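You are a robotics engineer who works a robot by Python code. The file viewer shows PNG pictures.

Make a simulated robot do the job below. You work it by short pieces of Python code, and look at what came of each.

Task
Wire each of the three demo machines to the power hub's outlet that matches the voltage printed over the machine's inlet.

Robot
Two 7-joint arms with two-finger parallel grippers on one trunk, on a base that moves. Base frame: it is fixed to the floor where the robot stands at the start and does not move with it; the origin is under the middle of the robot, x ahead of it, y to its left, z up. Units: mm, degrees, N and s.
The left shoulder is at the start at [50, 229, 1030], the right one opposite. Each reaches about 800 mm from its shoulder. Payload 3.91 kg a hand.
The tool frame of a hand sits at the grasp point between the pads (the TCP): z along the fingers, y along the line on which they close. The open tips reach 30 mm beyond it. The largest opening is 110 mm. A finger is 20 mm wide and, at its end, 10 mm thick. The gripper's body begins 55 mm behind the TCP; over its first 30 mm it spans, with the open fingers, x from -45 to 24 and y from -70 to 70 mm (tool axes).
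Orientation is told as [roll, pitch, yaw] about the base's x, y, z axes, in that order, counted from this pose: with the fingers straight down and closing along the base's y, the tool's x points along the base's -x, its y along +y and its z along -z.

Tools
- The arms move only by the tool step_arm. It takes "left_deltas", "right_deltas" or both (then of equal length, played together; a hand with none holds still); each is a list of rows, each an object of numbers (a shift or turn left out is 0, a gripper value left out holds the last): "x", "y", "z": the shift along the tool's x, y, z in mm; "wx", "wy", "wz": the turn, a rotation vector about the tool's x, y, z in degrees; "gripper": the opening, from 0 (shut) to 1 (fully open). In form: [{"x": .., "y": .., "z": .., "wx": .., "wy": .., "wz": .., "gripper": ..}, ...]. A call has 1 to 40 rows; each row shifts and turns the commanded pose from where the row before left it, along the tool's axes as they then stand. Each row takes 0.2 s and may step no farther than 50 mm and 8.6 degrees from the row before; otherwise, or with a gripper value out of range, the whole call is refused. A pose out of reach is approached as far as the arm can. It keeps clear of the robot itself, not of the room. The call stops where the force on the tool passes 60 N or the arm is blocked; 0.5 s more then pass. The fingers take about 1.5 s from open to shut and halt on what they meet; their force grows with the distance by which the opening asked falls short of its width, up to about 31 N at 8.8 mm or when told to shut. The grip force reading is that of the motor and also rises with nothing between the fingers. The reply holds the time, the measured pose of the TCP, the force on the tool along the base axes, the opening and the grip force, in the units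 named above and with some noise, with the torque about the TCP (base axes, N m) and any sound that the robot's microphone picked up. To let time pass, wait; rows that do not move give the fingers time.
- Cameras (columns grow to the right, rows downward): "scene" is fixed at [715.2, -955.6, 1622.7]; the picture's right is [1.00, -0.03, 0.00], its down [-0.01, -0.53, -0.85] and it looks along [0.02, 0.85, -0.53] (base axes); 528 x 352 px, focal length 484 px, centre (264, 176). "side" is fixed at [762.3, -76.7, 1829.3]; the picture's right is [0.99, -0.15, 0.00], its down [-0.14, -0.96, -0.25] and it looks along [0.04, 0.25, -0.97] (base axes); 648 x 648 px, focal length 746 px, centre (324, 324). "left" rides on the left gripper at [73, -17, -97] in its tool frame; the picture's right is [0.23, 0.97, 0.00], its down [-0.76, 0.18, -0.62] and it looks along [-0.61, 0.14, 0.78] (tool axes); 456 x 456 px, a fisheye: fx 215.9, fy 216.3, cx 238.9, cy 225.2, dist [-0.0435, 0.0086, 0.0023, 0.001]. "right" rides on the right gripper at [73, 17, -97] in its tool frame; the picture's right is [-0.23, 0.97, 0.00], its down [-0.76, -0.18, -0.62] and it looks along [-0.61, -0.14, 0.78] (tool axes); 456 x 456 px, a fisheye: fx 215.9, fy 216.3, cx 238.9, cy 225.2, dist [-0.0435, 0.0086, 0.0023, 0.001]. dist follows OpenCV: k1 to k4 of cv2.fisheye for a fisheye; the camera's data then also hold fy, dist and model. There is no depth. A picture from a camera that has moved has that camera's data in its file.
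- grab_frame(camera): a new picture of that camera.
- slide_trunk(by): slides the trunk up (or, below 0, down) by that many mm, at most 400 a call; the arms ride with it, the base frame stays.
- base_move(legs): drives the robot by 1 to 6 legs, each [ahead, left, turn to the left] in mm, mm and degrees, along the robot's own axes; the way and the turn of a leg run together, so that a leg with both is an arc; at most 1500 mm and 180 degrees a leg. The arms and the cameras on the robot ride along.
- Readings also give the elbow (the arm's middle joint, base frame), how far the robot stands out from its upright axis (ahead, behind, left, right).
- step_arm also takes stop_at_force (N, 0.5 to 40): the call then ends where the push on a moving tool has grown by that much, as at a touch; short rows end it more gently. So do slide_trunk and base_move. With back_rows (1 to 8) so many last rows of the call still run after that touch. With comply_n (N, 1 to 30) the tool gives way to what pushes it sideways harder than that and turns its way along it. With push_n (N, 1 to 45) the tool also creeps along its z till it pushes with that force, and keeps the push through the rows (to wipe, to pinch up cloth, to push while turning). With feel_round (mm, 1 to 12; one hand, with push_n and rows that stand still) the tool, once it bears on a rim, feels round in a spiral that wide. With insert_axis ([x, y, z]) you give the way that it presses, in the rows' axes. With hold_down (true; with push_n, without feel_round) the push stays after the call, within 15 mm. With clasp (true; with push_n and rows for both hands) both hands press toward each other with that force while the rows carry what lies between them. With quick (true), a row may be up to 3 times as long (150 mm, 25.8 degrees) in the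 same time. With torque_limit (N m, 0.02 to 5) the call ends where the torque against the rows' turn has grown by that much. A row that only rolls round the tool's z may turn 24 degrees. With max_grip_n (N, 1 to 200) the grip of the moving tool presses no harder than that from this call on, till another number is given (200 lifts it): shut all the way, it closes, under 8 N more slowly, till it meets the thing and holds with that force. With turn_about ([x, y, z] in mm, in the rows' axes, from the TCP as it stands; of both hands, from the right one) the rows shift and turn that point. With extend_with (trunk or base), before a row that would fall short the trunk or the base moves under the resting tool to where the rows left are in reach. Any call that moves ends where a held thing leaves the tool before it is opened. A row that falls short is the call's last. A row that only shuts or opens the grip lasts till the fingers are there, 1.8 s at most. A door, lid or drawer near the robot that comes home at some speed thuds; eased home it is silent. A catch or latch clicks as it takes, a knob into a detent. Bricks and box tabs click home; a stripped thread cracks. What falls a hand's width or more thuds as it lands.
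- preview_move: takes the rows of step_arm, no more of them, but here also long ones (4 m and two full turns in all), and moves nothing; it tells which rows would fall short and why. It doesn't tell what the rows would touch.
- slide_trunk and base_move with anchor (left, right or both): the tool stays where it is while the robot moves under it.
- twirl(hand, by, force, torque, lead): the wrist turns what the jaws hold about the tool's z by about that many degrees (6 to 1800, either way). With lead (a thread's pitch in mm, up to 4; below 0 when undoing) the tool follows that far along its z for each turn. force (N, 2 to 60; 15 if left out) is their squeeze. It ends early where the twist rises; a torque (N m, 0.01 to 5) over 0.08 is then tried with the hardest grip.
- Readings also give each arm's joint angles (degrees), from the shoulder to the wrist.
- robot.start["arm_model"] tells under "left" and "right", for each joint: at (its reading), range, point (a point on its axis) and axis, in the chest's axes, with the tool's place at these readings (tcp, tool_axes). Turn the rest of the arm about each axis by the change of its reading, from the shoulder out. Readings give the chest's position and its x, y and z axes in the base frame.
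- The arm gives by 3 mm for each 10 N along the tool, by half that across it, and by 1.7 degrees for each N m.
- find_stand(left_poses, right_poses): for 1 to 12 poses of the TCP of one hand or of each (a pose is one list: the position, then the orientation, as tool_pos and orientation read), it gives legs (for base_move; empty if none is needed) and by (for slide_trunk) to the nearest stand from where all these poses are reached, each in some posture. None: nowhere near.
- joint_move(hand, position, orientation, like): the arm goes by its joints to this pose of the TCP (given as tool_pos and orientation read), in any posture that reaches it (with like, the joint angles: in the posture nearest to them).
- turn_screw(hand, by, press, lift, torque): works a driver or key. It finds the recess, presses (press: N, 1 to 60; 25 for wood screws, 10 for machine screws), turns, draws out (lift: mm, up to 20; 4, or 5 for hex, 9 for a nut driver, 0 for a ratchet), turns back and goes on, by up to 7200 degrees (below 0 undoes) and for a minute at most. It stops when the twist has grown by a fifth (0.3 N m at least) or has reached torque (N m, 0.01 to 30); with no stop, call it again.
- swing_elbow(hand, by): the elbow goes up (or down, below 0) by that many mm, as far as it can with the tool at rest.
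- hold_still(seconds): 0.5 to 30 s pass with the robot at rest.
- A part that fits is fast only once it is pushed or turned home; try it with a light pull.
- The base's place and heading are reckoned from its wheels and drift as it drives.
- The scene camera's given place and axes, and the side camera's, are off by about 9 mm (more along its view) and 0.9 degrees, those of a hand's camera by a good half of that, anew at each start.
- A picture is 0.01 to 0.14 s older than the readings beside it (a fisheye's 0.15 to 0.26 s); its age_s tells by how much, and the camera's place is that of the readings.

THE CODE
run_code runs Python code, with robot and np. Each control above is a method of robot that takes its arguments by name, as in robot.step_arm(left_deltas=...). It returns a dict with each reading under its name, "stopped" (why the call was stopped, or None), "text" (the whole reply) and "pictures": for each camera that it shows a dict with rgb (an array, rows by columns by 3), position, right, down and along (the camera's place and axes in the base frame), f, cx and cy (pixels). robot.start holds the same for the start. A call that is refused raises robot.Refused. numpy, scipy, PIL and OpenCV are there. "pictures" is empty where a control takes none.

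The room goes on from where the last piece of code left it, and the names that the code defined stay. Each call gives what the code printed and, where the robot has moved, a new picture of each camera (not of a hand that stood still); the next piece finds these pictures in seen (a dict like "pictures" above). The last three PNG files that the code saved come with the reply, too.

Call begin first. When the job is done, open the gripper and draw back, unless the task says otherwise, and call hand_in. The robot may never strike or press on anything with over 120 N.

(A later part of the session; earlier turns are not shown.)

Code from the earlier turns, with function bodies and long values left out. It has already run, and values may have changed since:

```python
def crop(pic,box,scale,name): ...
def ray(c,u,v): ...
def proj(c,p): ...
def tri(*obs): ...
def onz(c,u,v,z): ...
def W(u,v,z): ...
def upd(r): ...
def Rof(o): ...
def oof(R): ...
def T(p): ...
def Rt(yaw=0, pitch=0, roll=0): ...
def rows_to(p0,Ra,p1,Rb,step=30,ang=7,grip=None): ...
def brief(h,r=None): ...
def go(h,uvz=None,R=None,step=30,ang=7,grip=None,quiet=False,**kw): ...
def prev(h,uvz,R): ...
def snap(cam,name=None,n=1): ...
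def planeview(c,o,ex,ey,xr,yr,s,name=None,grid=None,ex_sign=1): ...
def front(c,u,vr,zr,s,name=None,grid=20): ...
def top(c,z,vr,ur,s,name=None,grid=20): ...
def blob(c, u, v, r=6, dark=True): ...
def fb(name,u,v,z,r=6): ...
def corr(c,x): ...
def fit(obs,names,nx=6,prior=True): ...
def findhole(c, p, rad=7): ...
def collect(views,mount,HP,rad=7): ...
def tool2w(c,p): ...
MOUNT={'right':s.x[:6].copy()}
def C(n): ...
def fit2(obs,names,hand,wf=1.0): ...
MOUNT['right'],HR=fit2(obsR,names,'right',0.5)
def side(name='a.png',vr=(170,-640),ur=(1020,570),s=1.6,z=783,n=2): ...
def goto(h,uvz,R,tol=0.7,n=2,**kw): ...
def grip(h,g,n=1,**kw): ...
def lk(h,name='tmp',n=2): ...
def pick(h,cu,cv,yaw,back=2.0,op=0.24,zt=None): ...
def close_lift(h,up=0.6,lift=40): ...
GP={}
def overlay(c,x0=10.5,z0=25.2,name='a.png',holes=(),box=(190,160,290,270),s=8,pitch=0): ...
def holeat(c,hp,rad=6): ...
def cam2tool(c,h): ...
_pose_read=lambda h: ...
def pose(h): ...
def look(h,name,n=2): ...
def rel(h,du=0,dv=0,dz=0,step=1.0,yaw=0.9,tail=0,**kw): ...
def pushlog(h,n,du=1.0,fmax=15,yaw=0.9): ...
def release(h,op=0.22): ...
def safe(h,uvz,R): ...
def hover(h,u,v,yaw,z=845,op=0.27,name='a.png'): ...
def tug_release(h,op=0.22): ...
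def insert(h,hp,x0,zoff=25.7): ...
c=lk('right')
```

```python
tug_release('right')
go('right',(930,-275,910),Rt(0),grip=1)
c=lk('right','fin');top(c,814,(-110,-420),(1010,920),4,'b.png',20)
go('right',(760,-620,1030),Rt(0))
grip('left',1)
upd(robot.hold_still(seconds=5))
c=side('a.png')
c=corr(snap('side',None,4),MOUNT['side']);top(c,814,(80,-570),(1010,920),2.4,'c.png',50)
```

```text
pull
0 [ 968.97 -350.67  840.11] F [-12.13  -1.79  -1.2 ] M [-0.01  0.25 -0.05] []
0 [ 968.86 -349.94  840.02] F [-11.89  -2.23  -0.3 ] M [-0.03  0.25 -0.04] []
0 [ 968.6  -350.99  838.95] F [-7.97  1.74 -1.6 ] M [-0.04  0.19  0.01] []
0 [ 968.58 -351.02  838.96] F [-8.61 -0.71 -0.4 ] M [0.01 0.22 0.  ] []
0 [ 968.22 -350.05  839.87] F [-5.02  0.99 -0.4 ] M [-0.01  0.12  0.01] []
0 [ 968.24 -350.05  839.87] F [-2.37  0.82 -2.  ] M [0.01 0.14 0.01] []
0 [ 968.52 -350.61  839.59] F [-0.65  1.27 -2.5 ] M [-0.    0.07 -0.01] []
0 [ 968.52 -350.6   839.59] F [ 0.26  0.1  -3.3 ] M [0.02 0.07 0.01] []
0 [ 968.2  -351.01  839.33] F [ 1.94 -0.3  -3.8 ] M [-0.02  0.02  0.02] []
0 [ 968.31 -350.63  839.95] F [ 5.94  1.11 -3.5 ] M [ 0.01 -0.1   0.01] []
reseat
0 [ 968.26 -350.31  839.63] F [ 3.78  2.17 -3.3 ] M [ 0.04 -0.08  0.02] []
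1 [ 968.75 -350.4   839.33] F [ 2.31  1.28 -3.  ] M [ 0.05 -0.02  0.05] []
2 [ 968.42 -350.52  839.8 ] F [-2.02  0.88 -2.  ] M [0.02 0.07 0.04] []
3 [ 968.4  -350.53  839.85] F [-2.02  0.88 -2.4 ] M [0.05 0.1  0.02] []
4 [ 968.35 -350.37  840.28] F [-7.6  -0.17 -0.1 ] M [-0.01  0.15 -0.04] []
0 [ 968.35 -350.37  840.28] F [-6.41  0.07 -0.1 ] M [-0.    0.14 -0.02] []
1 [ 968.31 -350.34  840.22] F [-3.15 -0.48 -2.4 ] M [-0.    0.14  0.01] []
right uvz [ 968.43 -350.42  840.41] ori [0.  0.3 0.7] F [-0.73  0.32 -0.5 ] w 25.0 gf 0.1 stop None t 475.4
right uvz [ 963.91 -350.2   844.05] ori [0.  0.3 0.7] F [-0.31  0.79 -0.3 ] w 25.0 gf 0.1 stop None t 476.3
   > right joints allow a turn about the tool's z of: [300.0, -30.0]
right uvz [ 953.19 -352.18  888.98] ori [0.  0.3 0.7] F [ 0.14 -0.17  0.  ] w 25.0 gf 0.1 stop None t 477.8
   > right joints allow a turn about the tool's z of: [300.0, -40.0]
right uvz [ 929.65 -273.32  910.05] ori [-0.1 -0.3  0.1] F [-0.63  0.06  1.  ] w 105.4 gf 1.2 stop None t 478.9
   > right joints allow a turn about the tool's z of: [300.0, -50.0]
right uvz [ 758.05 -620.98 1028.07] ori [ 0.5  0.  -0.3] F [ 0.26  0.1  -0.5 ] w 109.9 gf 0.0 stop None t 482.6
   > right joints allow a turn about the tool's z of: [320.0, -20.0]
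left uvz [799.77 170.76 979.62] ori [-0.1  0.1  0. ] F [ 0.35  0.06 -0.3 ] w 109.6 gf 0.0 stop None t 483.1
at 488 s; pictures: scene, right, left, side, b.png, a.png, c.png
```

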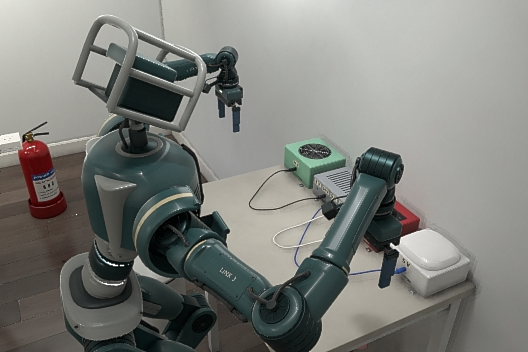

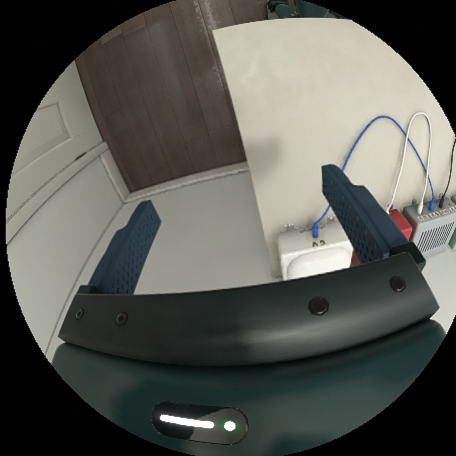

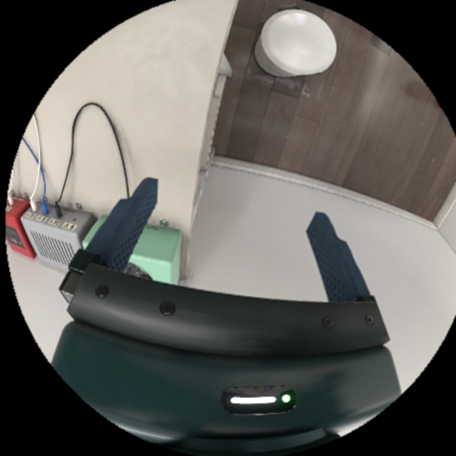

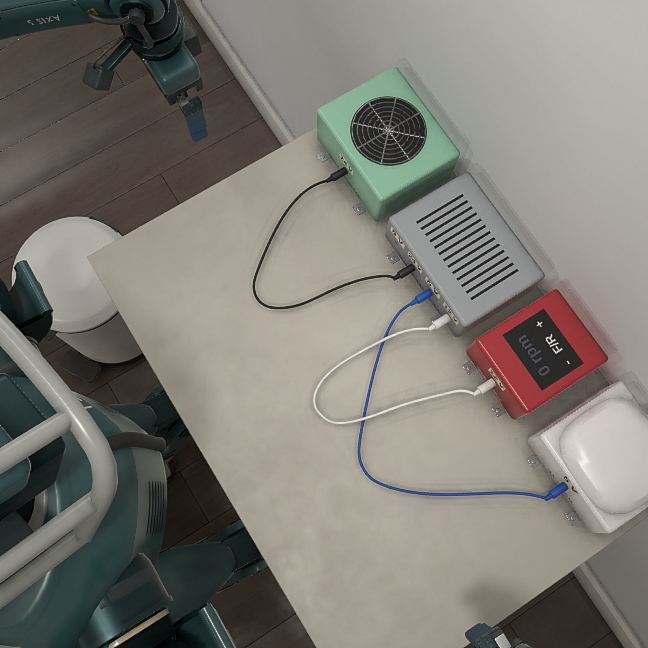

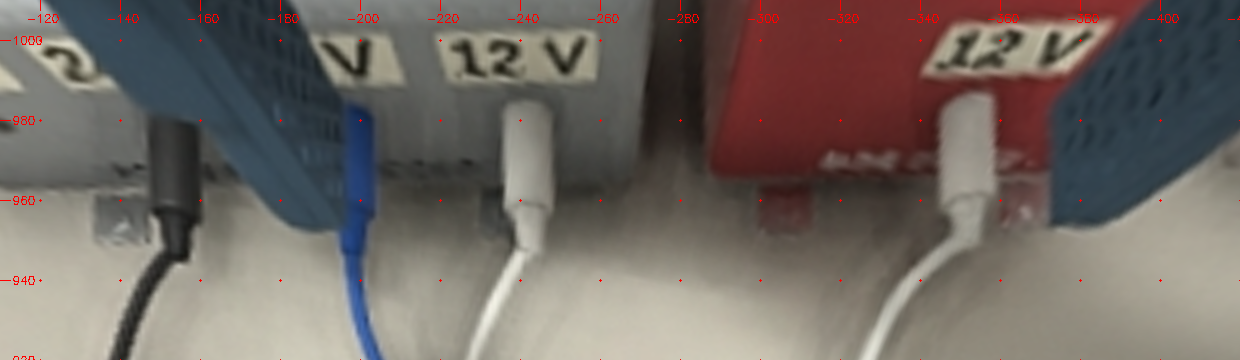

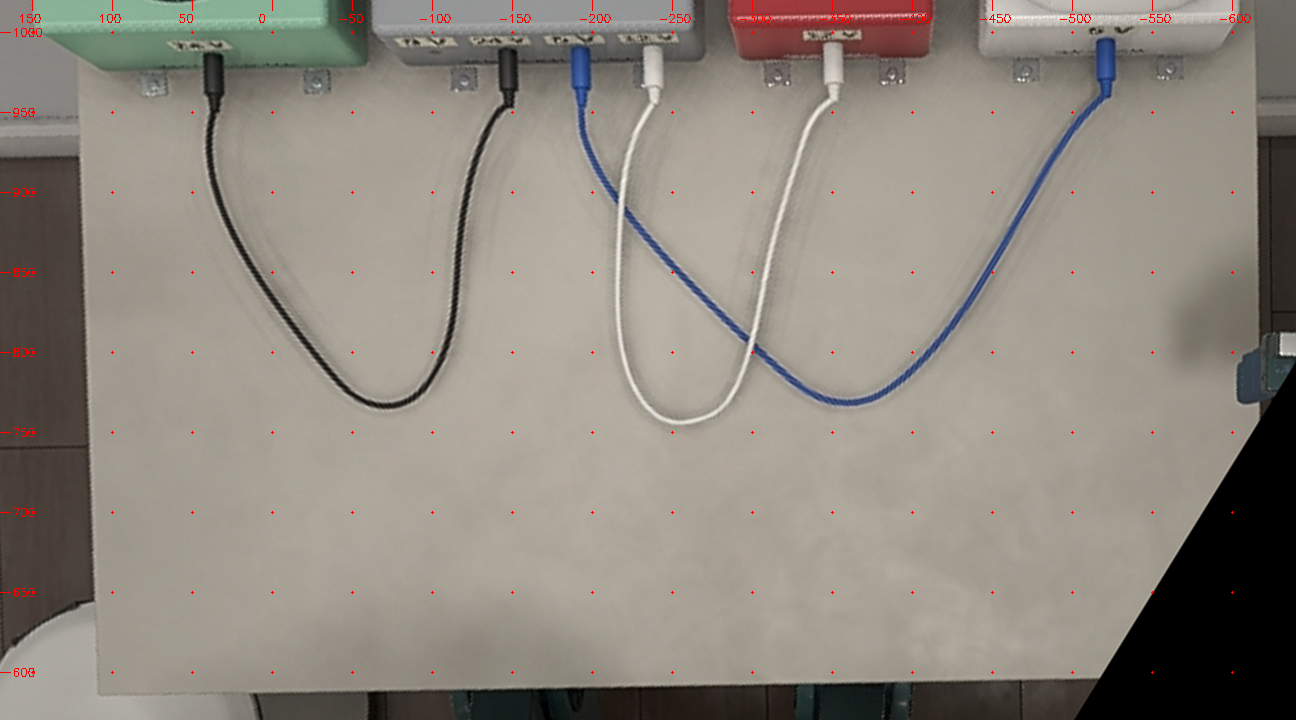

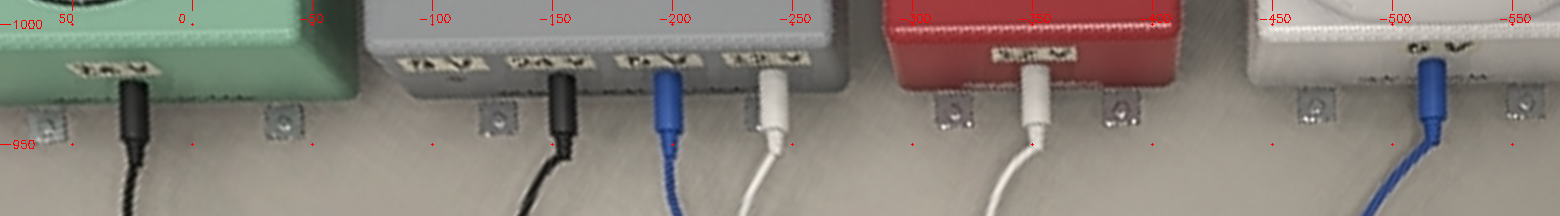

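Request:
hand_in()

```text
Handed in.
```

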